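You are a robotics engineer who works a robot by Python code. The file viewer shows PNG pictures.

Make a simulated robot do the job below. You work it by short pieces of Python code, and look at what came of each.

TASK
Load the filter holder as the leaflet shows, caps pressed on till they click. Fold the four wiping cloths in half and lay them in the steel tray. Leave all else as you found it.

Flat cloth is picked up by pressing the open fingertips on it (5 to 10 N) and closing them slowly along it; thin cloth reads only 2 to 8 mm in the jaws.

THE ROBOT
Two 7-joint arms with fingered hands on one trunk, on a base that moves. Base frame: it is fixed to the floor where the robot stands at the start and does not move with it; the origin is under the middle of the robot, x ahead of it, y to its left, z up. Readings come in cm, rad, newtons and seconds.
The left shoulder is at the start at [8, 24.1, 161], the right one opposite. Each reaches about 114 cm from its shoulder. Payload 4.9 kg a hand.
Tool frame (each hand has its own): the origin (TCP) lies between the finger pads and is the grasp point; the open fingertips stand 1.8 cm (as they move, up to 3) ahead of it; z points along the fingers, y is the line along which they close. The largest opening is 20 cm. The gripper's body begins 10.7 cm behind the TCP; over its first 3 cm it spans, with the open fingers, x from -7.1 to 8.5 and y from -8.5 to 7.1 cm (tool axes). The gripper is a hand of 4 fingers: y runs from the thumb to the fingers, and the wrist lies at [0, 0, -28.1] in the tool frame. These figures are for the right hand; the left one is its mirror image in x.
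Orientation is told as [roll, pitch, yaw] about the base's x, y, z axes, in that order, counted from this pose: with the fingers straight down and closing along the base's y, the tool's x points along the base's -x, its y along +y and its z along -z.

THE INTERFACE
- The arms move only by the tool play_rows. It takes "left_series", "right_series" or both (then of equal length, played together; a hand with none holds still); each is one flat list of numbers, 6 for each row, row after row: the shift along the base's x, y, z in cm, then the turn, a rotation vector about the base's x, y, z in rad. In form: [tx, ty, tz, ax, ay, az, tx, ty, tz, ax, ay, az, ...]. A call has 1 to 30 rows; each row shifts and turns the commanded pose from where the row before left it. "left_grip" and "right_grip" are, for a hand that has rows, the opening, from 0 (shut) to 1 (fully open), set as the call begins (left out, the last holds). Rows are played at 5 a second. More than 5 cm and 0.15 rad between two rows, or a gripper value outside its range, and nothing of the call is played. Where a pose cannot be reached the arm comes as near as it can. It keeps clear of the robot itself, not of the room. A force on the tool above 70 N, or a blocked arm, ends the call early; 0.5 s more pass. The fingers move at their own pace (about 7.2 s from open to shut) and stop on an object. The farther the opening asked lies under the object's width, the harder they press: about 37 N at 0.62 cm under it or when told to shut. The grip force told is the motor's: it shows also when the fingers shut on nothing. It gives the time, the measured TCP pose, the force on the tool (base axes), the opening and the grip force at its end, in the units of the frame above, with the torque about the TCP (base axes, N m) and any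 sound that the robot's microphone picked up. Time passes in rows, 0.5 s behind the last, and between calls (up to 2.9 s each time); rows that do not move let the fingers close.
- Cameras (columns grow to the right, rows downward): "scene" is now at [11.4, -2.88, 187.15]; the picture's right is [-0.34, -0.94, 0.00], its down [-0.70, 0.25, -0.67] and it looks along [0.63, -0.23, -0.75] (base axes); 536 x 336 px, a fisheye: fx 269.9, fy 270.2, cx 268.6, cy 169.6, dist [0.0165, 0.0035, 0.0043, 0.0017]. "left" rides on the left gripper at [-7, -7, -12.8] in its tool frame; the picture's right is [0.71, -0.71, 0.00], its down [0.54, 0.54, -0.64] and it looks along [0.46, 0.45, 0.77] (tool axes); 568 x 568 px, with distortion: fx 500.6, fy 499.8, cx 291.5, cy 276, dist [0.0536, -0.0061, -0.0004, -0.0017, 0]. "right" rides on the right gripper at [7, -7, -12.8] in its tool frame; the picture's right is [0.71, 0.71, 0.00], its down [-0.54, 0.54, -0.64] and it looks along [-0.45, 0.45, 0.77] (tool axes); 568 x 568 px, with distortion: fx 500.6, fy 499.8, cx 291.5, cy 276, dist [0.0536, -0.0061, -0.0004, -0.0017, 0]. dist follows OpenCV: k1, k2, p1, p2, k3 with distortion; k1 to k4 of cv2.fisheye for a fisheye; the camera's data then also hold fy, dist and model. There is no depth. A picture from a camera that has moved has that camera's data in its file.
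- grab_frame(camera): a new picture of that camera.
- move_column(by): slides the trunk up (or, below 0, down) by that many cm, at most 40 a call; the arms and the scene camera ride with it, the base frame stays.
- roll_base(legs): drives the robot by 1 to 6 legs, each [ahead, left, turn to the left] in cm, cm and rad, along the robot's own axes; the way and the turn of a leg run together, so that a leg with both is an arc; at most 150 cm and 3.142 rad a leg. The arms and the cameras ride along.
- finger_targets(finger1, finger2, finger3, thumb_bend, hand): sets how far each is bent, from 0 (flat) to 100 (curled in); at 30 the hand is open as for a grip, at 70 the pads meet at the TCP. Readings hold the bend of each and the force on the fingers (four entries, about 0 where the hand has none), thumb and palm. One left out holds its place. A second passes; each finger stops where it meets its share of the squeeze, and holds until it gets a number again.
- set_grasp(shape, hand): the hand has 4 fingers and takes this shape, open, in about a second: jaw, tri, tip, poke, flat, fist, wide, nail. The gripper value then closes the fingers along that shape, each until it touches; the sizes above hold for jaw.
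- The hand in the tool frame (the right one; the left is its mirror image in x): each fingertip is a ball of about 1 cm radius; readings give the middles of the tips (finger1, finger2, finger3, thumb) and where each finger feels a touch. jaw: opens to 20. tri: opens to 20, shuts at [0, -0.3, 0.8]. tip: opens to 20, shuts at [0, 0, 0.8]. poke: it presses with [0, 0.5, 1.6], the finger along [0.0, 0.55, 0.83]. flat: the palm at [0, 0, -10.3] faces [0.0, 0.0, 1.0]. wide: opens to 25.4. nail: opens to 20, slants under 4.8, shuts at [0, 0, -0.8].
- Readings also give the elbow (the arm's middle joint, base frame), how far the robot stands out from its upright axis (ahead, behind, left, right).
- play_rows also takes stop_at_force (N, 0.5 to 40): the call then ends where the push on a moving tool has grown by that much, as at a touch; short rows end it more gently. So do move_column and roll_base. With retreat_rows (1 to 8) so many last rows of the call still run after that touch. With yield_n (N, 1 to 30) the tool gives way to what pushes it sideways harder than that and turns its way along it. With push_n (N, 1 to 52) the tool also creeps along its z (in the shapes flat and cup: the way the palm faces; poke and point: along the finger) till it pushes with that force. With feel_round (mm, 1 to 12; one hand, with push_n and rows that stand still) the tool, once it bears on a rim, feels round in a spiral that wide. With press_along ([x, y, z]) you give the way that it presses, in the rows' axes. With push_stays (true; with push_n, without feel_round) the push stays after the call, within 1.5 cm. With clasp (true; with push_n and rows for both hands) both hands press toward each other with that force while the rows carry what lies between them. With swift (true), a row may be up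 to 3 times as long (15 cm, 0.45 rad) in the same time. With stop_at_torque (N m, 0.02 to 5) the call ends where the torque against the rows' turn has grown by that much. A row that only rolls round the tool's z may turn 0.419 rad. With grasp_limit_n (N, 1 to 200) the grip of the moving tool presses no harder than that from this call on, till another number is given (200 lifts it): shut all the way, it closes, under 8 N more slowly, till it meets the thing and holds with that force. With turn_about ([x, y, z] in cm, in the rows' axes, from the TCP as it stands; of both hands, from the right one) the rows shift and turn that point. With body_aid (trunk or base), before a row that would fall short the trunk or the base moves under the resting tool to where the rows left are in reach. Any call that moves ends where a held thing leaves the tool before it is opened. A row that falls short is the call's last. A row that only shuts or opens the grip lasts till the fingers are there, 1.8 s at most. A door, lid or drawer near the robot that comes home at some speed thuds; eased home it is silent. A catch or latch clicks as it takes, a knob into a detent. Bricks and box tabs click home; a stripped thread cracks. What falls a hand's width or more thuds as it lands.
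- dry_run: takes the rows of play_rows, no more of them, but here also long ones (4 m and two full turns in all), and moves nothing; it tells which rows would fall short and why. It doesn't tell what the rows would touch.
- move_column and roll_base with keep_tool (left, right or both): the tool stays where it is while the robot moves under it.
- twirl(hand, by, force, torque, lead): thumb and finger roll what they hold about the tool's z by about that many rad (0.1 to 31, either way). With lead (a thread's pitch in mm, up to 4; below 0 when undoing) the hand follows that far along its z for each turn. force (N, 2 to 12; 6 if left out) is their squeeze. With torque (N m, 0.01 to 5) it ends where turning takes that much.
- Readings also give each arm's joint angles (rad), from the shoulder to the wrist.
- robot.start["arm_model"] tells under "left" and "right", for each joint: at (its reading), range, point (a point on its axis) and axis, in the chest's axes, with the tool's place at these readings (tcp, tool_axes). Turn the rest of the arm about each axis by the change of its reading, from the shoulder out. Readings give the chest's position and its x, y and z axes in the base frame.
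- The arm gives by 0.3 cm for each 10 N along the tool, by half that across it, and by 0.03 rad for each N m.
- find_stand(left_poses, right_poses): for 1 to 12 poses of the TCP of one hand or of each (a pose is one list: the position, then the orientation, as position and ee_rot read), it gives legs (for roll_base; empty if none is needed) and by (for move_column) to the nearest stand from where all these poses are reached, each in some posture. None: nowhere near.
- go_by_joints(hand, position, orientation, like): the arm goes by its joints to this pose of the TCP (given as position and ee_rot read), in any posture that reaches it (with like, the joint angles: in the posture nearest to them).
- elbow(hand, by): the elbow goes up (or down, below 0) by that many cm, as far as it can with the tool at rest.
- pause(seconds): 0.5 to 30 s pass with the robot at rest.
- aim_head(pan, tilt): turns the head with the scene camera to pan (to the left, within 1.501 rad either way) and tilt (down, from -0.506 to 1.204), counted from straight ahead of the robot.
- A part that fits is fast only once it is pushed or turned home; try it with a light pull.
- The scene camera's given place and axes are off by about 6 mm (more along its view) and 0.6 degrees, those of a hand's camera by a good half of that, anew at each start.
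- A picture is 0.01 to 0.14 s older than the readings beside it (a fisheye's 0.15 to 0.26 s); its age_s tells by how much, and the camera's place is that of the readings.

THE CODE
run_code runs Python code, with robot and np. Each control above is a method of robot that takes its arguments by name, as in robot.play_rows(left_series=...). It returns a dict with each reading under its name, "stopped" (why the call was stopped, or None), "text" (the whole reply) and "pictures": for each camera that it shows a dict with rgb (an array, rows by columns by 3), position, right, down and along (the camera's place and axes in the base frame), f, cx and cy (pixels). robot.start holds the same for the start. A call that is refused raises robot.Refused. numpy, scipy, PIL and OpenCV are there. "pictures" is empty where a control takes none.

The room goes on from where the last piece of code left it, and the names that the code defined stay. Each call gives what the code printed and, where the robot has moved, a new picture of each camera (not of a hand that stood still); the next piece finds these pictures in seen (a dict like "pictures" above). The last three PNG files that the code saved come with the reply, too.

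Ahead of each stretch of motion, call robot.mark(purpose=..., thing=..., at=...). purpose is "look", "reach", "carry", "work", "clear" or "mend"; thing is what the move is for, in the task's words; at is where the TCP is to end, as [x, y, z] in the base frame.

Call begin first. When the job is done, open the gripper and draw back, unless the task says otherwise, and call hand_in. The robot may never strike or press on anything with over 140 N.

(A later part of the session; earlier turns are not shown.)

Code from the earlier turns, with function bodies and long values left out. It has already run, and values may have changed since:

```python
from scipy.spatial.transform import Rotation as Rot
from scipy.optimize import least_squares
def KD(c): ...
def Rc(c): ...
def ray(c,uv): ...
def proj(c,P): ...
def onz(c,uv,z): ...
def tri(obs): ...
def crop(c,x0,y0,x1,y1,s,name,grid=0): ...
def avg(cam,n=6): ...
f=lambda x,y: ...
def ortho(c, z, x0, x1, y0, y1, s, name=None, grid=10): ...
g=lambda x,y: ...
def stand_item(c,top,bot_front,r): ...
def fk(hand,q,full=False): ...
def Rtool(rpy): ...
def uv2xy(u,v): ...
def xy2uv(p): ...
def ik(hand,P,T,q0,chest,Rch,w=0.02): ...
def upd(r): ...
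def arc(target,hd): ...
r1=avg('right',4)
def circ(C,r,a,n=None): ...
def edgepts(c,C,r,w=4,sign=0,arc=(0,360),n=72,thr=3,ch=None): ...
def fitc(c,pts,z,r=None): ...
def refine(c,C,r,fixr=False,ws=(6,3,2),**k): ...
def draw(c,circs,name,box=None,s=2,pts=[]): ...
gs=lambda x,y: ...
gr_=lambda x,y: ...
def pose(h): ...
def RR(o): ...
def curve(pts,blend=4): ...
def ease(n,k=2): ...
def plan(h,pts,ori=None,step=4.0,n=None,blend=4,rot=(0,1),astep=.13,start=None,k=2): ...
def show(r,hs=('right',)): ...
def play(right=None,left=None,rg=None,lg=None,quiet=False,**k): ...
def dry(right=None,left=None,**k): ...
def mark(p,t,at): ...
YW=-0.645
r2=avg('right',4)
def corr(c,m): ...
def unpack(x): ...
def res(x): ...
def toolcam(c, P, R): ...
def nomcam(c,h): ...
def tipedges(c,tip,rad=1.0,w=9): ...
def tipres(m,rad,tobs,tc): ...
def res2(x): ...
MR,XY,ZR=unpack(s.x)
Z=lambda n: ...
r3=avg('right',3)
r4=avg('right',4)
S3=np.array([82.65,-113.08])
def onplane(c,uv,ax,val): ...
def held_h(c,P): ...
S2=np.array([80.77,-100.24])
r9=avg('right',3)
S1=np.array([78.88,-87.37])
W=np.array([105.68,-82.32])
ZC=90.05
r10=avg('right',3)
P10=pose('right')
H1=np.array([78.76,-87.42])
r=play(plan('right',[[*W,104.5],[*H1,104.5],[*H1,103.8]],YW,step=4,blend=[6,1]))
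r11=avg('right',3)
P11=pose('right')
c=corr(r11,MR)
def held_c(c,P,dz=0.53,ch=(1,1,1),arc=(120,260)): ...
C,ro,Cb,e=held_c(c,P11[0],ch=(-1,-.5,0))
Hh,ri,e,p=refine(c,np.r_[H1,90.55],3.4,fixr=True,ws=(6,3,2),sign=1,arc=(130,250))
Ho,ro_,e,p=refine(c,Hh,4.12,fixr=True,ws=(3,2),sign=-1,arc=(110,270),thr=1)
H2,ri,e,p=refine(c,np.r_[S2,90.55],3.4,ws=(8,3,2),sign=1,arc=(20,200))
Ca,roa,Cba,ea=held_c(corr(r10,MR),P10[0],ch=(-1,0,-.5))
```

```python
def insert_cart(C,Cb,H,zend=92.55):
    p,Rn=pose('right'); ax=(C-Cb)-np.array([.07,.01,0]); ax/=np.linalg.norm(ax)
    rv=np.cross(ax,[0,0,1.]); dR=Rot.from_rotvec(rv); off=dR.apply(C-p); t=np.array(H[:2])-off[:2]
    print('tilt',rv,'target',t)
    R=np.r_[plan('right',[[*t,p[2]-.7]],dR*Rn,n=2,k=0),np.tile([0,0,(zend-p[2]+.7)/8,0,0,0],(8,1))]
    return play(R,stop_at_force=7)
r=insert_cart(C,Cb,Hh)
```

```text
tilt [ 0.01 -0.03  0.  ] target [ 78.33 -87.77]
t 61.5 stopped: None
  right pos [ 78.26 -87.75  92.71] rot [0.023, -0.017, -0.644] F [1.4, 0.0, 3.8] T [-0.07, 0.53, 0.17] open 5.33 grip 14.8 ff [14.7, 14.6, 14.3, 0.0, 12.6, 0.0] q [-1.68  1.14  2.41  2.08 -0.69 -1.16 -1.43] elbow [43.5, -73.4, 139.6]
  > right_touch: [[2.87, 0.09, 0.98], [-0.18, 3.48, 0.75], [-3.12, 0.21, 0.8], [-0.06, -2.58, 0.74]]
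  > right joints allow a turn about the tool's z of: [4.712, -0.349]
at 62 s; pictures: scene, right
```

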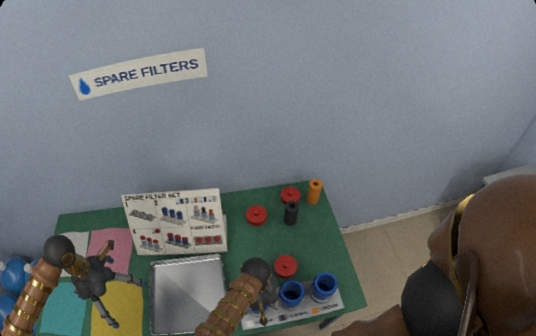

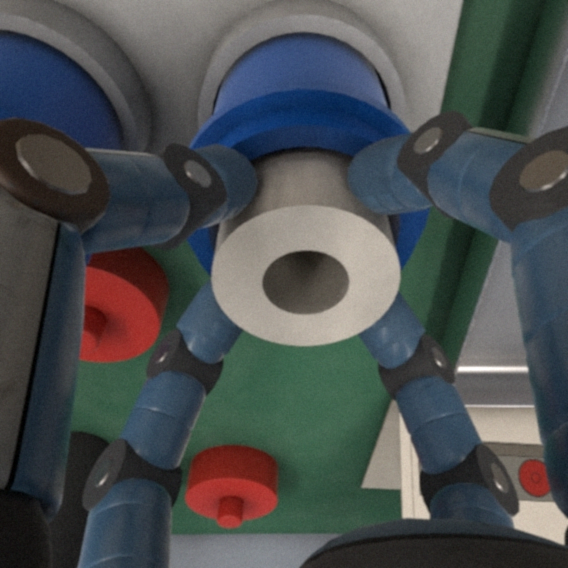

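```python
mark('clear','white cartridge',[78.3,-87.8,98])
r=play(Z(1),rg=8.8)
r12=avg('right',3); P12=pose('right'); c=corr(r12,MR)
def topfit(c,xy,z0,rtrue,rin,w=12):
    C,ri,e,_=refine(c,np.r_[xy,z0],rin,ws=(w,6,2),sign=1); C,ro,e,_=refine(c,C,ri*rtrue/rin,ws=(4,2),thr=1)
    o=c['position']; return o+(C-o)*rtrue/ro,e
print(topfit(c,Hh[:2],92.4,2.98,1.365))
K=np.array([118.28,-104.0]); p=pose('right')[0]
R=plan('right',[[*p[:2],98],[*K,97],[*K,ZC]],YW,step=4.5,blend=[3,3.5],rot=(.1,.5)); dry(R)
```

```text
t 63.1 stopped: None
  right pos [ 78.32 -87.73  92.57] rot [0.023, -0.019, -0.644] F [1.6, -0.5, 2.3] T [-0.07, 0.47, 0.16] open 8.9 grip 0.1 ff [0.1, 0.0, 0.0, 0.1, 0.1, 0.1] q [-1.68  1.14  2.41  2.08 -0.69 -1.15 -1.43] elbow [43.6, -73.4, 139.5]
  > left_mean force: [-0.91, -0.61, 0.26]
  > right_mean force: [1.6, -0.51, 3.99]
  > right joints allow a turn about the tool's z of: [4.712, -0.349]
(array([ 78.98, -87.33,  92.27]), np.float64(0.0037962361488195207))
dry: every row is in reach
right fingertips at the last pose, as now bent (base frame): [[114.0, -100.8, 89.3], [121.6, -99.7, 89.3], [122.6, -107.3, 89.3], [115.0, -108.3, 89.3]]
at 63 s; pictures: scene, right
```

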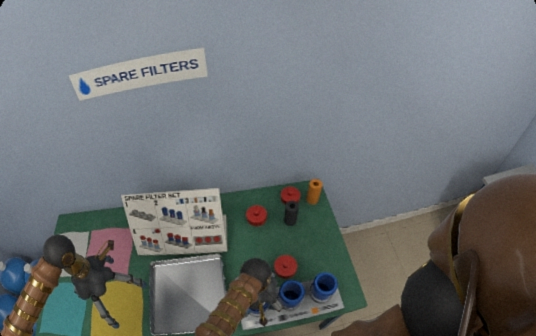

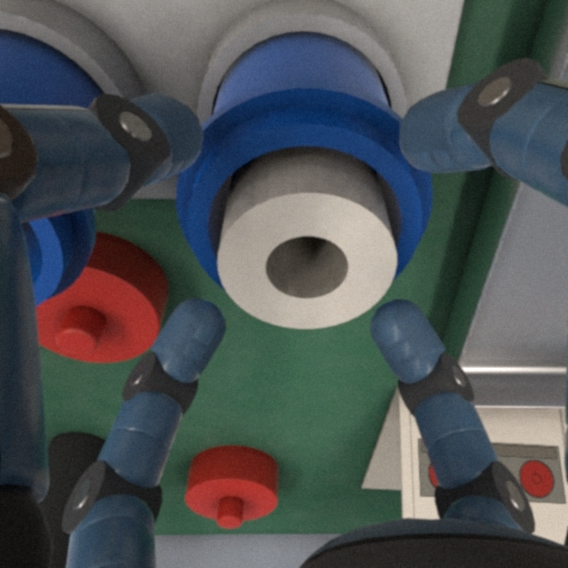

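```python
mark('reach','black cartridge',[*K,ZC])
r=play(R)
r13=avg('right',3); P13=pose('right'); c=corr(r13,MR); T,e=topfit(c,K,90.45,2.98,1.365); print(T,e)
assert np.linalg.norm(T[:2]-P13[0][:2])<0.5
r=play(Z(1),rg=0,grasp_limit_n=20)
assert 5.0<r['right_opening']<6.3
mark('carry','black cartridge',[*S2,92.7])
H2=np.array([80.7,-100.25])
r=play(plan('right',[[*K,95],[105,-102.7,104.5],[*H2,104.5],[*H2,103.8]],YW,step=4.5,blend=[3,6,1]))
r14=avg('right',3); P14=pose('right'); c=corr(r14,MR)
```

```text
t 66.3 stopped: None
  right pos [ 118.26 -104.09   90.1 ] rot [0.0, 0.0, -0.651] F [0.0, -0.1, -0.2] T [-0.15, -0.06, 0.23] open 8.86 grip 0.0 ff [0.1, 0.1, 0.1, 0.1, 0.1, 0.0] q [-0.54  0.9   1.68  1.22 -0.95 -1.27 -1.45] elbow [82.7, -87.9, 132.9]
  > right joints allow a turn about the tool's z of: [4.538, -1.745]
[ 118.35 -103.93   90.4 ] 0.006790177136930975
t 68.4 stopped: None
  right pos [ 118.29 -104.05   90.05] rot [0.002, 0.0, -0.651] F [-0.2, -0.3, -0.2] T [-0.1, -0.04, 0.24] open 5.71 grip 20.3 ff [16.8, 17.9, 16.7, 0.0, 18.8, 0.0] q [-0.54  0.9   1.68  1.22 -0.94 -1.27 -1.45] elbow [82.7, -87.9, 132.9]
  > left_mean force: [0.21, 0.5, 0.53]
  > right_mean force: [-0.04, -0.21, -0.08]
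  > right_touch: [[3.25, -0.09, 0.74], [0.25, 2.91, 0.79], [-2.8, -0.06, 0.74], [0.11, -2.94, 0.69]]
  > right joints allow a turn about the tool's z of: [4.538, -1.745]
t 71.5 stopped: None
  right pos [  80.71 -100.23  103.86] rot [0.002, 0.0, -0.642] F [0.3, -1.1, -1.0] T [0.19, 0.14, 0.23] open 5.71 grip 20.1 ff [16.7, 17.3, 16.5, 0.0, 18.7, 0.0] q [-1.5   1.1   2.32  2.4  -0.71 -1.49 -1.76] elbow [50.8, -72.4, 138.3]
  > right_touch: [[3.25, -0.11, 0.72], [0.2, 2.87, 0.77], [-2.84, 0.03, 0.7], [0.16, -3.06, 0.68]]
  > right joints allow a turn about the tool's z of: [5.236, -1.571]
at 72 s; pictures: scene, right
```

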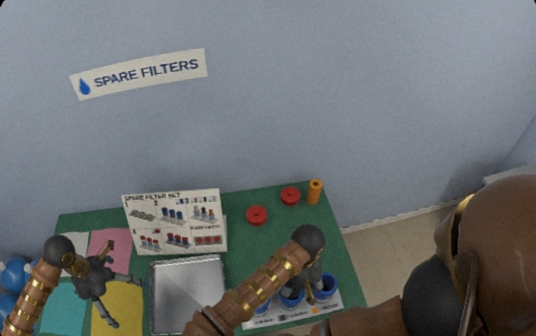

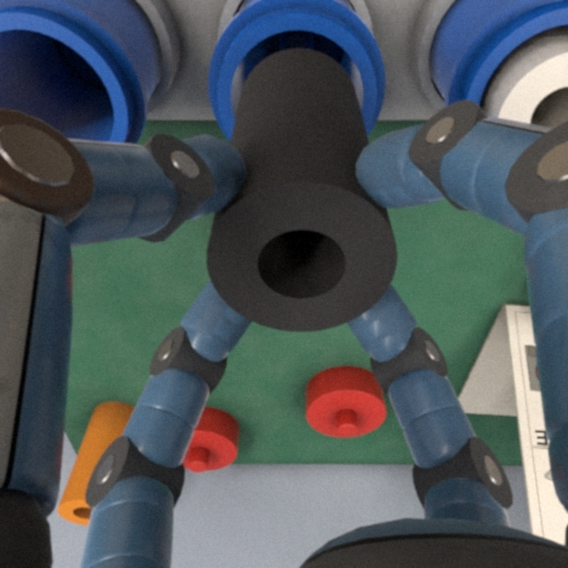

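```python
T,e=topfit(c,P14[0][:2],P14[0][2]+.4,2.98,1.365); print(T-P14[0],e)
Cb,rb,e2,p=refine(c,np.r_[T[:2],T[2]-12],2.98,fixr=True,ws=(6,4,2),arc=(120,260),ch=(-1,-1,0),n=40,thr=1); print(Cb-P14[0],e2,len(p))
Hh,ri,e,p=refine(c,np.r_[H2,90.55],3.4,fixr=True,ws=(6,3,2),sign=1,arc=(130,250)); print(Hh,e)
H3,ri,e,p=refine(c,np.r_[S3,90.55],3.4,ws=(8,3,2),sign=1,arc=(20,200)); print(H3,ri,e)
draw(c,[(T,2.98),(Cb,2.98),(Hh,3.4),(H3,ri)],'a.png',(0,0,450,360),3)
```

```text
[-0.05  0.1   0.39] 0.011446862751155917
[ -0.06   0.09 -11.61] 0.0069723356580100315 33
[  80.79 -100.19   90.55] 0.004711497982152979
[  82.81 -113.09   90.55] 3.444522235666896 0.004186571236200809
at 72 s; pictures: a.png
```

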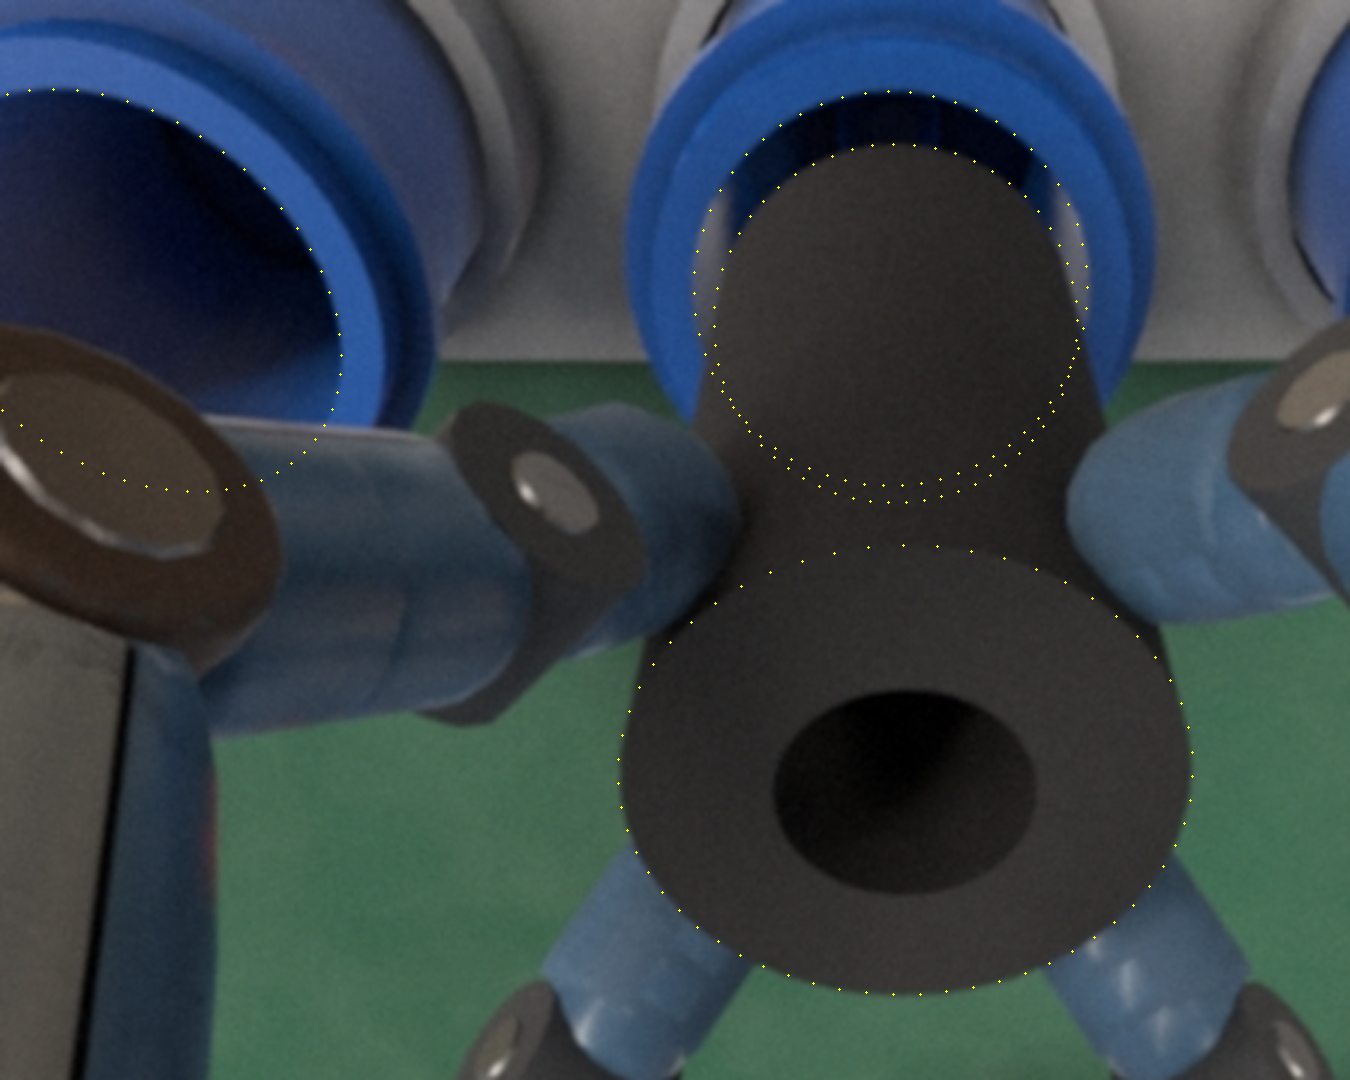

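```python
r=insert_cart(T,Cb-[0.06,0,0],Hh,92.6)
assert r['right_position'][2]<93.2
mark('clear','black cartridge',[*H2,98])
r=play(Z(1),rg=8.8,quiet=True)
r15=avg('right',3); P15=pose('right'); c=corr(r15,MR); print(topfit(c,Hh[:2],92.3,2.98,1.365))
G=np.array([129.93,-116.38]); p=pose('right')[0]
R=plan('right',[[*p[:2],98],[*G,96.5],[*G,ZC]],YW,step=4.5,blend=[3,3.5],rot=(.1,.5)); dry(R)
# caps from the earlier pictures
c=corr(r14,MR)
for n,uv in(('cap2',(346,408)),('cap3',(203,446))): print(n,onz(c,uv,82.4))
```

```text
tilt [ 0. -0.  0.] target [  80.84 -100.29]
t 76.6 stopped: None
  right pos [  80.87 -100.29   92.6 ] rot [0.0, 0.002, -0.642] F [1.9, -0.8, -1.0] T [0.04, 0.33, 0.13] open 5.71 grip 19.9 ff [17.6, 16.9, 16.4, 0.0, 19.4, 0.0] q [-1.49  1.    2.45  2.15 -0.58 -1.32 -1.71] elbow [51.3, -74.9, 134.5]
  > right_touch: [[3.22, -0.08, 0.7], [0.23, 2.9, 0.78], [-2.8, 0.02, 0.65], [0.09, -3.12, 0.66]]
  > right joints allow a turn about the tool's z of: [5.061, -1.571]
(array([  80.55, -100.27,   92.19]), np.float64(0.00679743109633657))
dry: every row is in reach
right fingertips at the last pose, as now bent (base frame): [[125.7, -113.2, 89.2], [133.2, -112.1, 89.2], [134.3, -119.7, 89.3], [126.8, -120.7, 89.2]]
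cap2 [118.14 -88.85  82.4 ]
cap3 [ 128.39 -104.75   82.4 ]
at 78 s; pictures: scene, right
```

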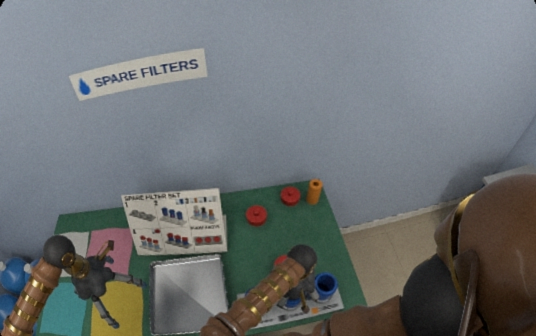

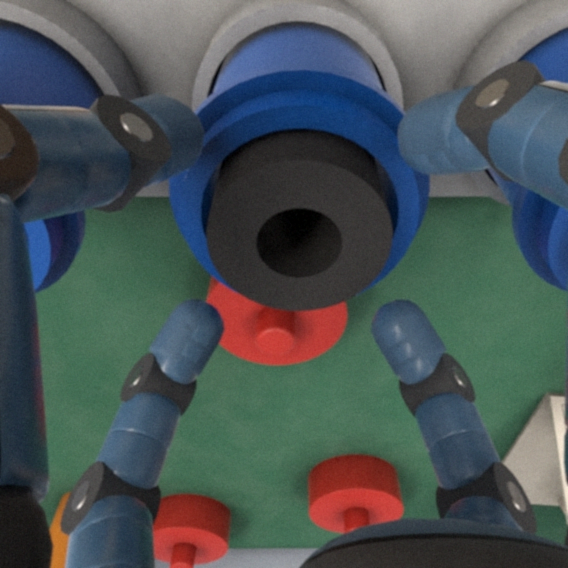

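```python
mark('reach','orange cartridge',[*G,ZC])
r=play(R)
r16=avg('right',3); P16=pose('right'); c=corr(r16,MR); T,e=topfit(c,G,90.45,2.98,1.365); print(T,e)
assert np.linalg.norm(T[:2]-P16[0][:2])<0.5 and abs(P16[0][2]-ZC)<.4
r=play(Z(1),rg=0,grasp_limit_n=20)
assert 5.0<r['right_opening']<6.3
mark('carry','orange cartridge',[*S3,92.7])
H3=np.array([82.7,-113.15])
r=play(plan('right',[[*G,94.5],[112,-115.2,104.5],[*H3,104.5],[*H3,103.8]],YW,step=4.5,blend=[3,6,1]))
r17=avg('right',3); P17=pose('right'); c=corr(r17,MR)
T,e=topfit(c,P17[0][:2],P17[0][2]+.4,2.98,1.365); print(T-P17[0],e)
Cb,rb,e2,p=refine(c,np.r_[T[:2],T[2]-12],2.98,fixr=True,ws=(6,4,2),arc=(120,260),ch=(-1,-.5,0),n=40,thr=1); print(Cb-P17[0],e2,len(p))
Hh,ri,e,p=refine(c,np.r_[H3,90.55],3.4,fixr=True,ws=(6,3,2),sign=1,arc=(130,250)); print(Hh,e)
draw(c,[(T,2.98),(Cb,2.98),(Hh,3.4)],'a.png',(150,0,450,360),2)
```

```text
t 82.7 stopped: None
  right pos [ 129.94 -116.39   90.09] rot [0.0, 0.0, -0.642] F [2.8, -0.2, 0.2] T [-0.03, 0.58, -0.01] open 8.86 grip 0.1 ff [0.0, 0.0, 0.0, 0.1, 0.0, 0.0] q [ 0.07  0.96  1.35  0.55 -1.06 -1.17 -1.3 ] elbow [93.5, -106.5, 136.4]
  > right joints allow a turn about the tool's z of: [4.189, -1.745]
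[ 129.98 -116.35   90.41] 0.007299477745647653
t 85.2 stopped: None
  right pos [ 129.95 -116.43   89.96] rot [-0.002, 0.0, -0.642] F [3.2, -0.4, 0.2] T [0.01, 0.61, 0.04] open 5.71 grip 20.2 ff [17.5, 16.8, 16.9, 0.1, 16.4, 0.1] q [ 0.07  0.96  1.35  0.55 -1.06 -1.16 -1.3 ] elbow [93.5, -106.6, 136.4]
  > left_mean force: [-0.96, -0.86, 0.75]
  > right_mean force: [3.03, -0.26, 0.45]
  > right_touch: [[2.86, -0.03, 0.69], [0.07, 2.83, 0.71], [-2.9, 0.0, 0.77], [-0.02, -2.95, 0.69]]
  > right joints allow a turn about the tool's z of: [4.189, -1.745]
t 89.5 stopped: None
  right pos [  82.78 -113.18  103.84] rot [-0.002, -0.005, -0.651] F [0.4, -0.1, -1.9] T [-0.24, 0.18, 0.1] open 5.7 grip 19.6 ff [17.3, 17.8, 17.0, 0.0, 16.0, 0.0] q [-1.21  0.91  2.3   2.39 -0.63 -1.66 -2.03] elbow [61.8, -77.4, 131.5]
  > right_touch: [[2.95, -0.01, 0.7], [0.01, 2.8, 0.75], [-2.98, 0.06, 0.73], [-0.01, -3.08, 0.68]]
  > right joints allow a turn about the tool's z of: [5.76, -1.396]
[0.04 0.02 0.54] 0.00993574623253024
[  0.05  -0.01 -11.46] 0.009939148741228587 40
[  82.84 -113.08   90.55] 0.005515370625024829
at 89 s; pictures: scene, right, a.png
```

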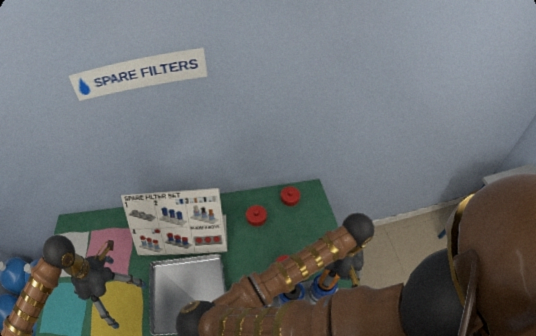

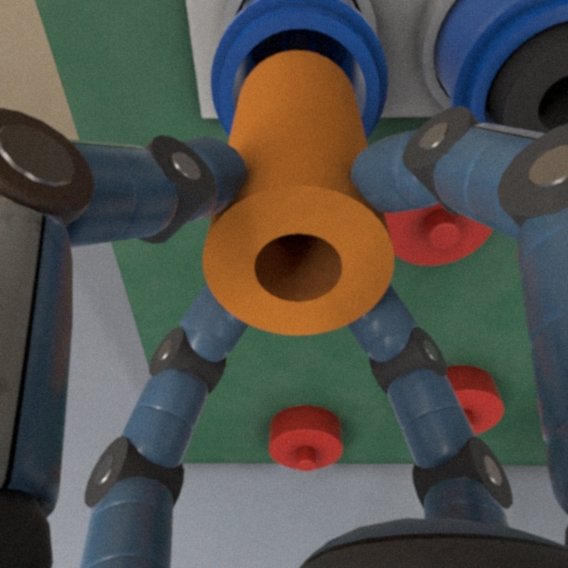

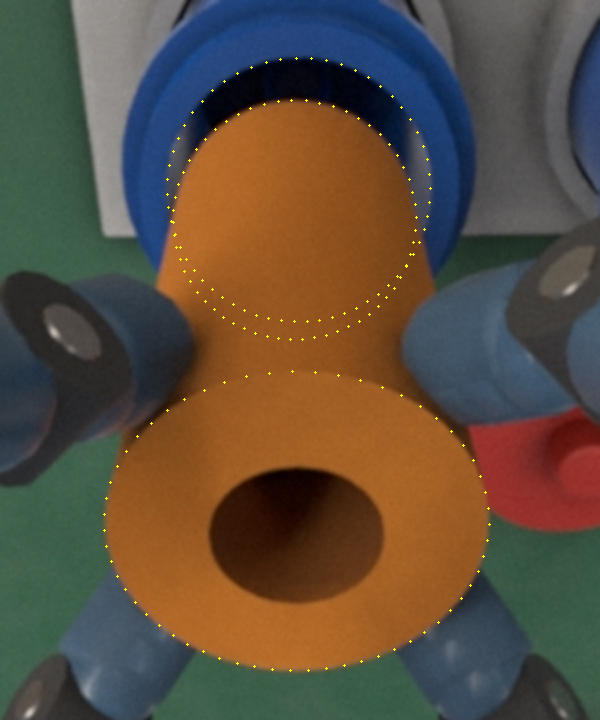

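```python
r=insert_cart(T,Cb-[0.07,0,0],Hh,92.6)
assert r['right_position'][2]<93.2
mark('clear','orange cartridge',[*H3,98])
r=play(Z(1),rg=8.8,quiet=True)
r18=avg('right',3); P18=pose('right'); c=corr(r18,MR); print(topfit(c,Hh[:2],92.3,2.98,1.365))
def redpts(c,C,r,w,arc=(0,360)): return edgepts(c,C,r,w,arc=arc,ch=(-1,0,0),thr=3)
views={'cap1':[r1,r3,r4,r9,r12,r15,r17],'cap2':[r9,r10,r11,r12,r14,r15],'cap3':[r2,r17,r18,r15]}
caps={'cap1':np.array([94.9,-99.7]),'cap2':np.array([118.14,-88.85]),'cap3':np.array([128.4,-104.75])}
cz,cr=82.4,4.9
for it,w in enumerate((7,4,2)):
    O_=[(n,corr(v,MR),redpts(corr(v,MR),np.r_[caps[n],cz],cr,w)) for n in views for v in views[n]]
    O_=[o for o in O_ if len(o[2])>5]
    def rs(x):
        d=dict(zip(caps,x[:6].reshape(3,2))); return np.concatenate([np.linalg.norm(onz(c,p,x[6])[:,:2]-d[n],axis=1)-x[7] for n,c,p in O_])
    s=least_squares(rs,np.r_[np.concatenate(list(caps.values())),cz,cr],loss='cauchy',f_scale=.08)
    caps=dict(zip(caps,s.x[:6].reshape(3,2))); cz,cr=s.x[6:]; print(s.x,np.median(abs(s.fun)))
draw(corr(r10,MR),[(np.r_[caps['cap2'],cz],cr),(np.r_[caps['cap2'],78.45],cr)],'a.png',(70,230,280,420),4)
draw(corr(r1,MR),[(np.r_[caps['cap1'],cz],cr),(np.r_[caps['cap1'],78.45],cr),(np.r_[caps['cap1'],cz+2],1.2)],'b.png',(390,230,560,380),4)
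```

```text
tilt [ 0.  0. -0.] target [  82.79 -113.1 ]
t 94.6 stopped: None
  right pos [  82.78 -113.06   92.61] rot [-0.002, -0.005, -0.651] F [0.0, 0.9, -2.1] T [-0.24, -0.15, 0.24] open 5.6 grip 19.9 ff [18.3, 18.3, 17.0, 0.1, 16.2, 0.0] q [-1.22  0.87  2.44  2.15 -0.52 -1.44 -1.98] elbow [61.0, -78.9, 129.7]
  > right_touch: [[2.87, 0.05, 0.75], [-0.04, 2.86, 0.73], [-2.94, 0.02, 0.78], [-0.02, -2.87, 0.75]]
  > right joints allow a turn about the tool's z of: [5.585, -1.396]
(array([  82.69, -113.04,   92.27]), np.float64(0.0037435795089857393))
[  94.77  -99.66  120.38  -88.34  130.89 -105.19   81.68    4.8 ] 0.07239054078541152
[  94.69  -99.63  120.75  -88.26  131.35 -105.23   81.5     4.79] 0.030492582247163114
[  94.69  -99.61  120.79  -88.26  131.39 -105.22   81.48    4.79] 0.03169200686470264
at 96 s; pictures: scene, right, a.png, b.png
```

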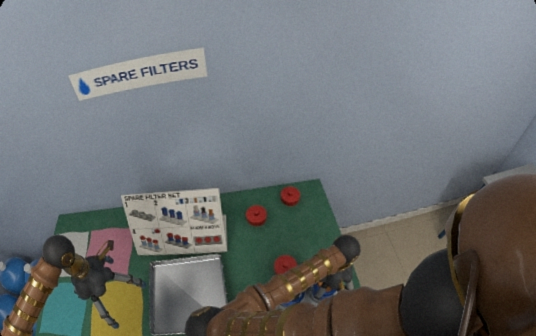

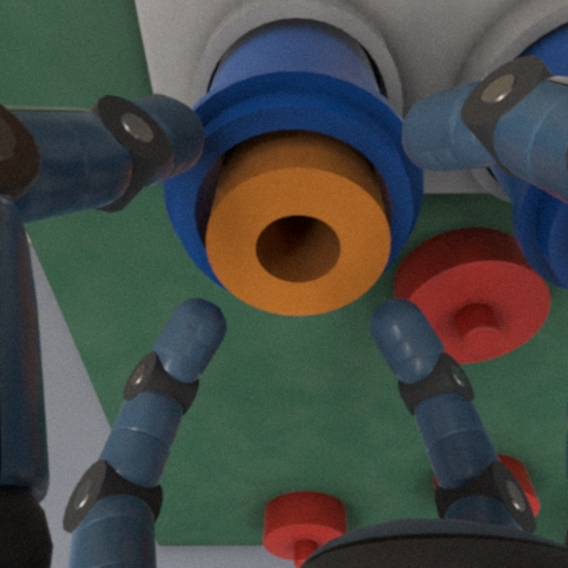

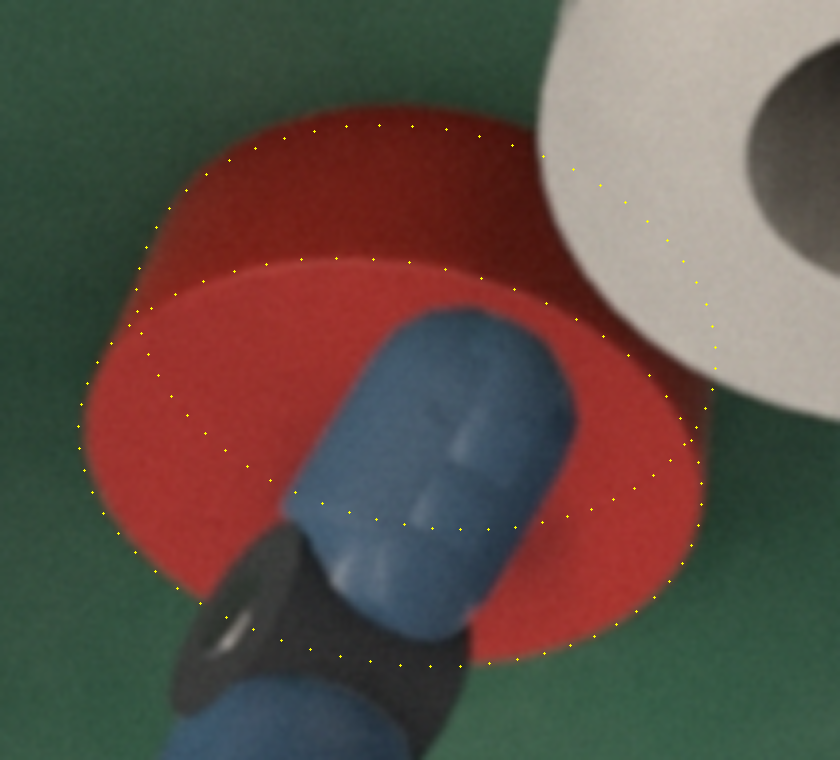

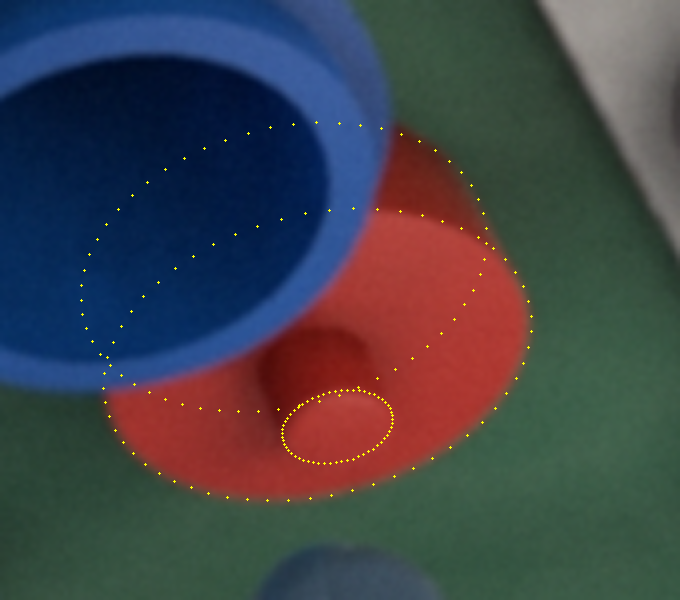

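```python
Y2=YW-np.pi/2; ZK=80.8
K1=caps['cap1']; p=pose('right')[0]
R=plan('right',[[*p[:2],98.5],[*K1,98],[*K1,90]],Y2,step=3,blend=[3,3.5],rot=(.1,.85),astep=.14); print(len(R))
dry(np.r_[R,[[0,0,-4.6,0,0,0]]*2])
mark('reach','first red cap',[*K1,ZK])
r=play(R,rg=12.3)
r19=avg('right',3); P19=pose('right'); c=corr(r19,MR)
def capfit(c,xy,z,ws=(10,5,2),fix=False):
    C=np.r_[xy[:2],z]; return refine(c,C,4.79,fixr=fix,ws=ws,ch=(-1,0,0),thr=3)[:3]
print(capfit(c,K1,81.5))
```

```text
17
dry: every row is in reach
right fingertips at the last pose, as now bent (base frame): [[98.0, -95.2, 80.1], [99.0, -102.9, 80.1], [91.5, -103.9, 80.0], [90.5, -96.4, 80.0]]
t 99.7 stopped: None
  right pos [ 94.63 -99.55  90.03] rot [0.004, -0.002, -2.211] F [0.3, -1.3, 0.9] T [0.04, 0.11, 0.13] open 12.22 grip 0.0 ff [0.0, 0.0, 0.0, 0.1, 0.1, 0.1] q [-0.92  1.21  2.36  1.85 -0.9  -1.   -0.36] elbow [73.4, -73.6, 142.6]
  > right joints allow a turn about the tool's z of: [3.491, -3.491]
(array([ 94.64, -99.63,  81.5 ]), np.float64(4.702893992580562), np.float64(0.0057829572946448415))
at 100 s; pictures: scene, right
```

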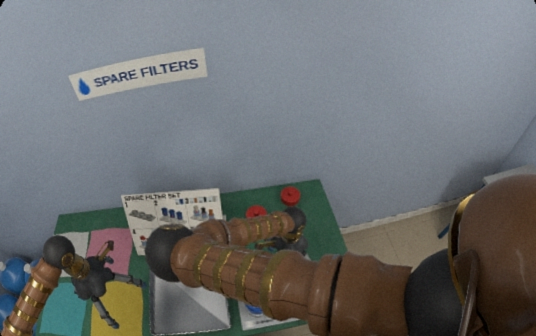

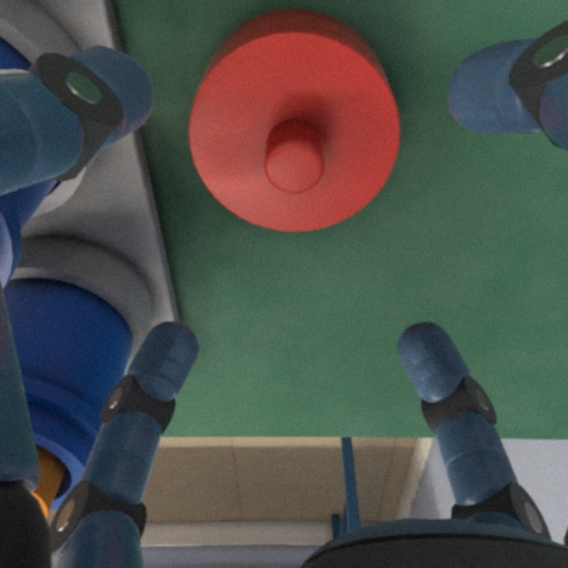

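```python
ZK=81.0; K1=np.array([94.64,-99.62])
r=play(plan('right',[[*K1,ZK]],Y2,step=2.6),rg=11.8)
r20=avg('right',2); P20=pose('right'); print(capfit(corr(r20,MR),K1,81.5))
r=play(Z(1),rg=0,grasp_limit_n=37)
assert 8.6<r['right_opening']<9.8
mark('carry','first red cap',[*H2,92.5])
H2=np.array([80.75,-100.22])
r=play(plan('right',[[*K1,98],[*H2,98],[*H2,97.3]],Y2,step=3.5,blend=[3,1]))
r21=avg('right',3); P21=pose('right'); c=corr(r21,MR)
print(capfit(c,P21[0],P21[0][2]+.5),P21[0])
```

```text
t 101.4 stopped: None
  right pos [ 94.71 -99.76  81.02] rot [0.002, 0.004, -2.22] F [1.3, -1.7, 0.0] T [0.28, 0.2, 0.09] open 11.74 grip 0.1 ff [0.0, 0.1, 0.1, 0.0, 0.0, 0.0] q [-0.91  1.04  2.37  1.62 -0.83 -0.94 -0.26] elbow [72.2, -77.2, 135.7]
  > right joints allow a turn about the tool's z of: [3.491, -3.665]
(array([ 94.63, -99.61,  81.5 ]), np.float64(4.68655229653183), np.float64(0.0066375869065709026))
t 103.3 stopped: None
  right pos [ 94.65 -99.73  80.99] rot [0.002, 0.004, -2.22] F [1.3, -1.4, -0.1] T [0.21, 0.19, 0.09] open 8.93 grip 36.5 ff [31.6, 31.9, 31.1, 0.0, 34.0, 0.0] q [-0.92  1.04  2.37  1.62 -0.83 -0.94 -0.26] elbow [72.1, -77.2, 135.7]
  > left_mean force: [-0.26, -1.3, 0.51]
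  > right_mean force: [1.23, -1.59, 0.02]
  > right_touch: [[4.82, -0.15, 0.69], [0.17, 4.88, 0.69], [-4.69, 0.21, 0.72], [-0.11, -4.63, 0.69]]
  > right joints allow a turn about the tool's z of: [3.491, -3.665]
t 106.0 stopped: None
  right pos [  80.83 -100.24   97.32] rot [0.0, 0.002, -2.211] F [0.0, 0.3, -0.7] T [-0.06, 0.04, 0.17] open 8.94 grip 36.8 ff [31.5, 32.4, 33.4, 0.0, 34.5, 0.1] q [-1.2   1.28  2.49  2.26 -0.69 -1.16 -0.47] elbow [61.9, -69.2, 145.0]
  > right_touch: [[4.62, -0.06, 0.71], [0.08, 4.81, 0.73], [-4.74, 0.11, 0.72], [-0.13, -4.5, 0.66]]
  > right joints allow a turn about the tool's z of: [3.665, -3.142]
(array([  81.02, -100.31,   97.82]), np.float64(4.693655962637341), np.float64(0.00928718074016377)) [  80.83 -100.24   97.32]
at 106 s; pictures: scene, right
```

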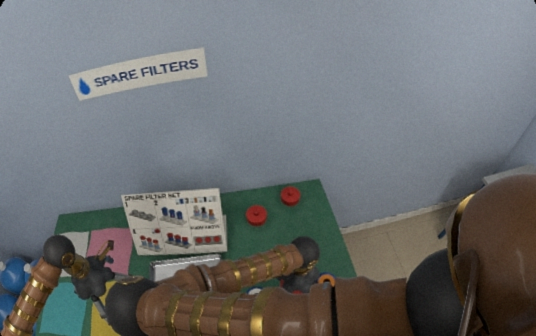

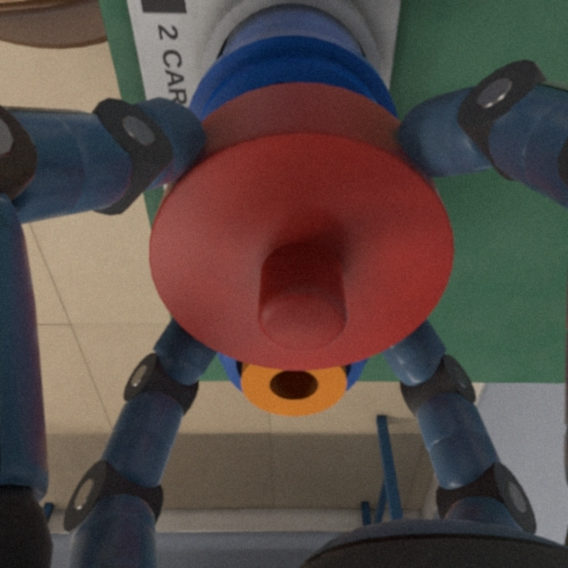

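```python
def capgeo(c,P,dz=.5):
    C,r_,e=capfit(c,P,P[2]+dz); o=c['position']; C=o+(C-o)*4.69/r_
    cam=np.degrees(np.arctan2(*(o-C)[1::-1]))
    Cb,_,e2,p=refine(c,C-[0,0,3.6],4.69,fixr=True,ws=(8,4,2),arc=(cam-35,cam+35),ch=(-1,0,0),n=30,thr=2)
    Ck,rk,e3,p=refine(c,C+[0,0,2.05],1.2,ws=(7,4,2),thr=1)
    return C,Cb,Ck,rk,cam
for cc,P,dz in((corr(r20,MR),P20[0],.5),(c,P21[0],.5)):
    C,Cb,Ck,rk,cam=capgeo(cc,P,dz); print(C,C-P,Cb-C,Ck-C,rk)
crop(r21,170,0,430,140,4,'b.png',10)
Hq,_,e,p=refine(c,np.r_[H2,90.55],4.12,fixr=True,ws=(4,2),arc=(cam-50,cam+50),thr=1,n=30); print(Hq,e,len(p))
Oq=topfit(c,H3,92.27,2.98,1.365); print(Oq)
draw(c,[(C,4.69),(Cb,4.69),(Ck,rk),(np.r_[80.8,-100.19,90.55],4.12),(np.r_[80.8,-100.19,89.2],4.75)],'a.png',(130,0,470,430),3)
```

```text
[ 94.63 -99.62  81.49] [-0.08  0.14  0.47] [ 0.01  0.01 -3.6 ] [-0.01  0.03  2.05] 1.2427867864507731
[  81.02 -100.3    97.83] [ 0.19 -0.06  0.51] [-0.    0.04 -3.6 ] [0.02 0.04 2.05] 1.255113516135865
[  80.67 -100.14   90.55] 0.014513904764575702 30
(array([  82.69, -113.07,   92.15]), np.float64(0.009991319712370217))
at 106 s; pictures: b.png, a.png
```

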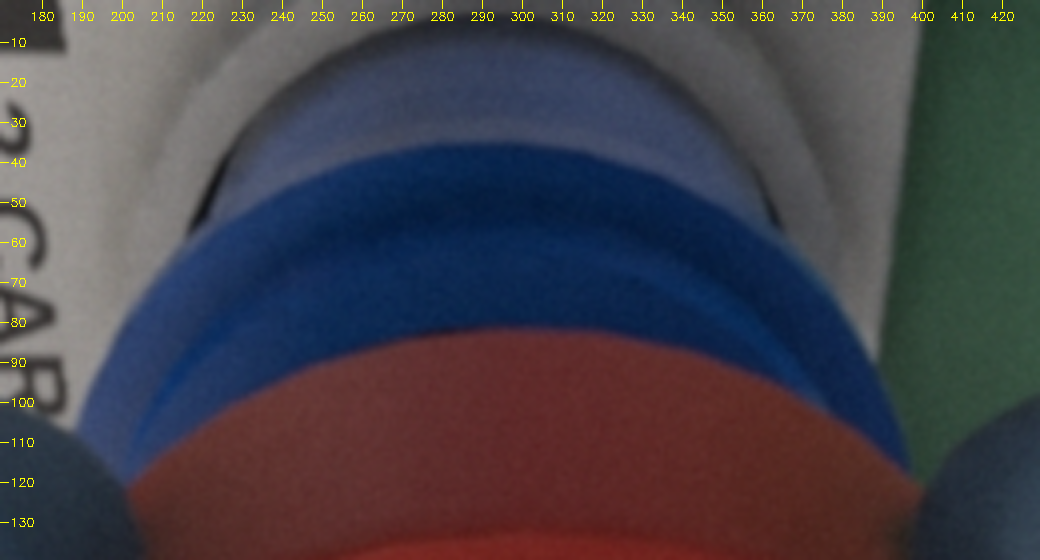

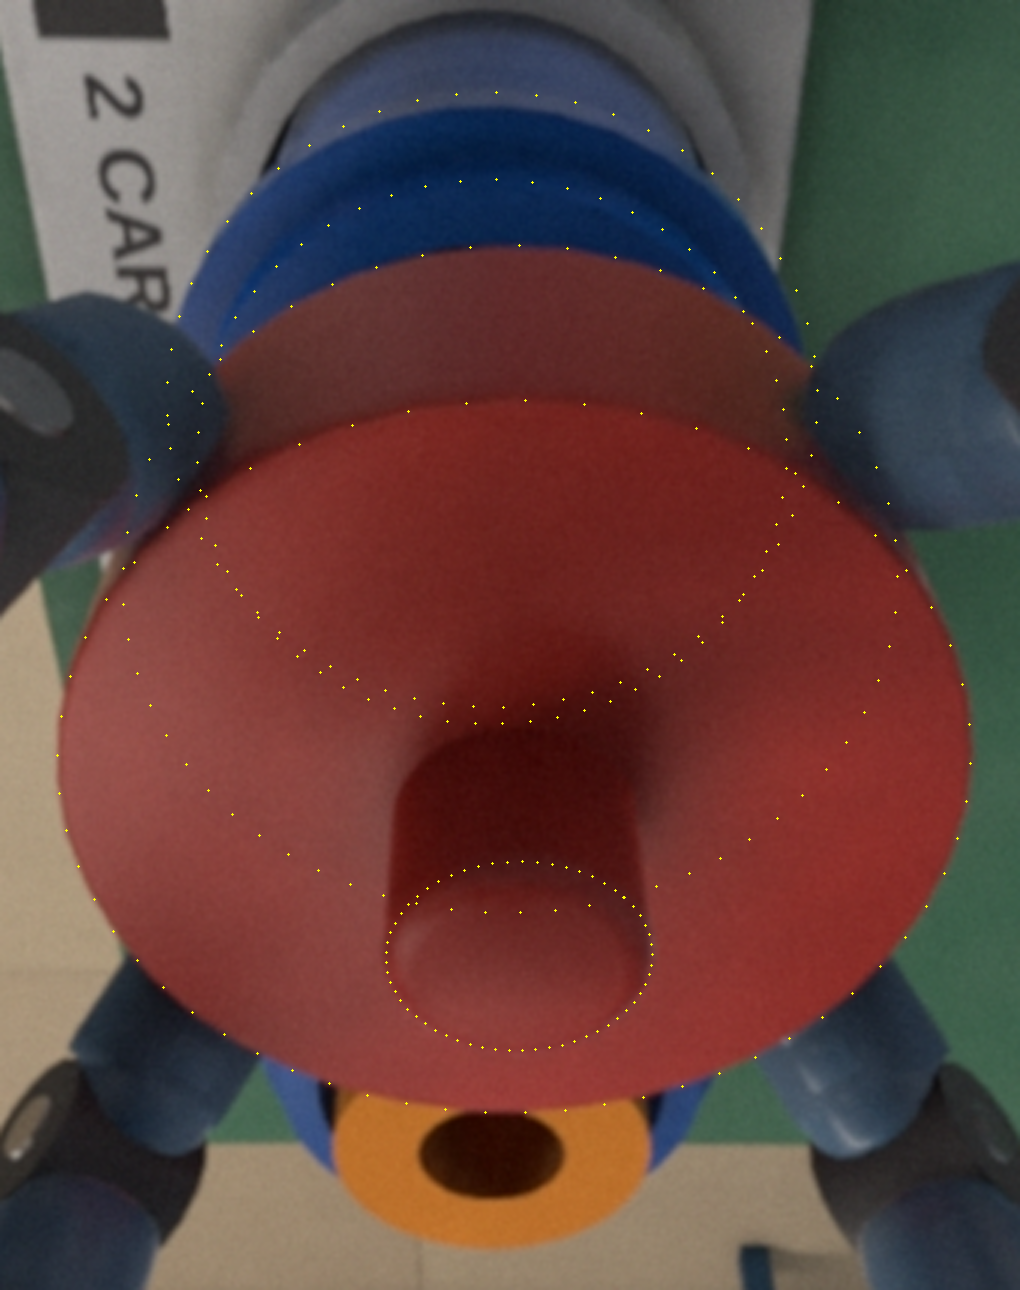

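```python
t=np.array([80.55,-100.11])
r=play(plan('right',[[*t,96],[*t,91.6]],Y2,step=0.7,blend=.5,rot=(0,.3),k=0),stop_at_force=8)
```

```text
t 108.8 stopped: stopped in row 9 (right hand): the force on the tool changed by as much as was asked; the commanded pose now lies on the row's line, as far along as the tool got
  right pos [  80.53 -100.12   92.54] rot [0.0, 0.0, -2.22] F [-1.2, -0.1, 1.8] T [0.0, -0.02, 0.17] open 8.96 grip 36.8 ff [34.0, 33.5, 34.0, 0.0, 35.7, 0.1] q [-1.2   1.22  2.54  2.15 -0.64 -1.1  -0.44] elbow [61.9, -70.3, 142.3]
  > right_touch: [[4.7, -0.1, 0.69], [0.12, 4.89, 0.67], [-4.71, 0.15, 0.68], [-0.16, -4.79, 0.72]]
  > right joints allow a turn about the tool's z of: [3.491, -1.92]
  > stopped in row 9 (right hand): the force on the tool changed by as much as was asked; the commanded pose now lies on the row's line, as far along as the tool got
at 109 s; pictures: scene, right
```

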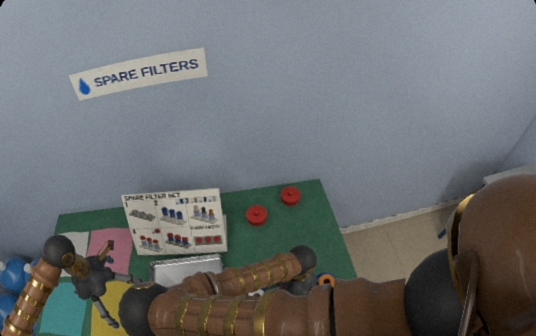

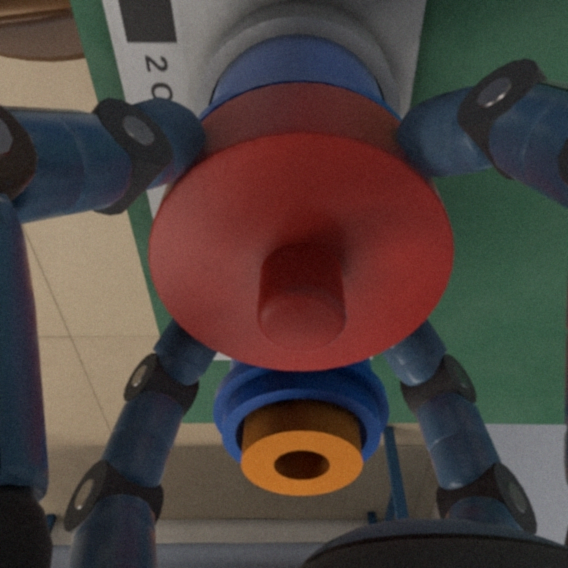

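```python
mark('work','first red cap',[80.55,-100.1,92.0])
r=play(Z(6),push_n=35)
```

```text
t 110.2 stopped: None
  right pos [  80.46 -100.13   92.31] rot [0.0, 0.002, -2.222] F [-3.8, 1.0, 35.5] T [-0.01, -0.05, 0.07] open 9.06 grip 37.3 ff [35.9, 35.2, 36.2, 0.0, 38.9, 0.1] q [-1.2   1.21  2.54  2.15 -0.64 -1.1  -0.44] elbow [62.0, -70.4, 142.1]
  > left_mean force: [-0.26, -0.21, 0.35]
  > right_mean force: [-3.17, 0.57, 26.93]
  > right_touch: [[4.63, -0.15, 0.65], [0.08, 4.71, 0.67], [-4.75, 0.21, 0.72], [-0.15, -4.68, 0.75]]
  > right joints allow a turn about the tool's z of: [3.491, -3.142]
  > heard: snap
at 110 s; pictures: scene
```

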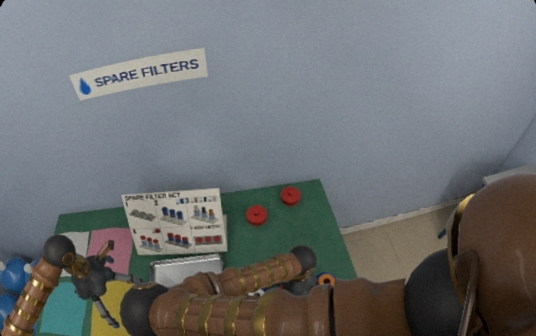

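```python
ra=avg('right',2)
r=play([[0,0,.35,0,0,0],[0,0,.35,0,0,0]],stop_at_force=8)
rb=avg('right',2)
I=np.concatenate([ra['rgb'][0:200,170:430],rb['rgb'][0:200,170:430]],1); crop(I,0,0,520,200,3,'a.png')
```

```text
t 111.2 stopped: stopped in row 2 (right hand): the force on the tool changed by as much as was asked; the commanded pose now lies on the row's line, as far along as the tool got
  right pos [  80.52 -100.11   92.4 ] rot [0.0, 0.0, -2.22] F [-1.6, -0.6, 2.0] T [-0.01, -0.04, 0.17] open 9.04 grip 36.9 ff [35.3, 34.7, 35.5, 0.0, 35.8, 0.0] q [-1.2   1.21  2.54  2.15 -0.64 -1.1  -0.44] elbow [61.8, -70.3, 142.2]
  > right_touch: [[4.74, -0.04, 0.67], [0.15, 4.83, 0.63], [-4.69, 0.22, 0.68], [-0.12, -4.75, 0.71]]
  > right joints allow a turn about the tool's z of: [3.491, -1.92]
  > stopped in row 2 (right hand): the force on the tool changed by as much as was asked; the commanded pose now lies on the row's line, as far along as the tool got
at 111 s; pictures: scene, a.png
```

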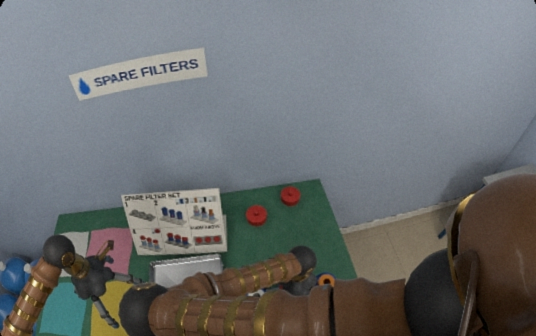

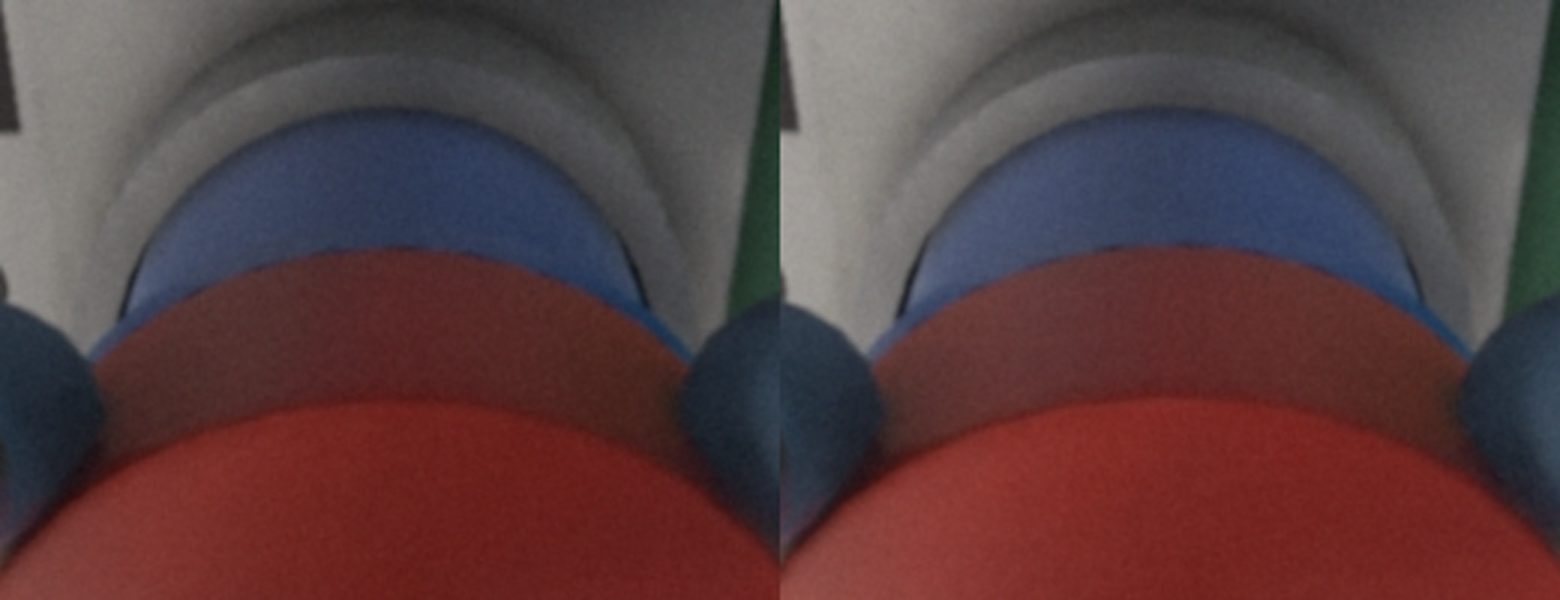

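```python
r=play([[0,0,.3,0,0,0],[0,0,.3,0,0,0]])
rb=avg('right',2)
I=np.concatenate([ra['rgb'][0:200,170:430],rb['rgb'][0:200,170:430]],1); crop(I,0,0,520,200,3,'a.png')
```

```text
t 111.8 stopped: None
  right pos [  80.52 -100.04   92.87] rot [0.0, -0.002, -2.22] F [0.0, -0.9, -3.9] T [-0.04, 0.07, 0.0] open 9.02 grip 37.0 ff [35.1, 34.5, 35.0, 0.0, 34.9, 0.0] q [-1.2   1.22  2.54  2.16 -0.64 -1.1  -0.44] elbow [61.7, -70.2, 142.6]
  > right_touch: [[4.69, -0.19, 0.7], [0.14, 4.79, 0.72], [-4.77, 0.19, 0.63], [-0.09, -4.65, 0.71]]
  > right joints allow a turn about the tool's z of: [3.491, -1.92]
at 112 s; pictures: scene, right, a.png
```

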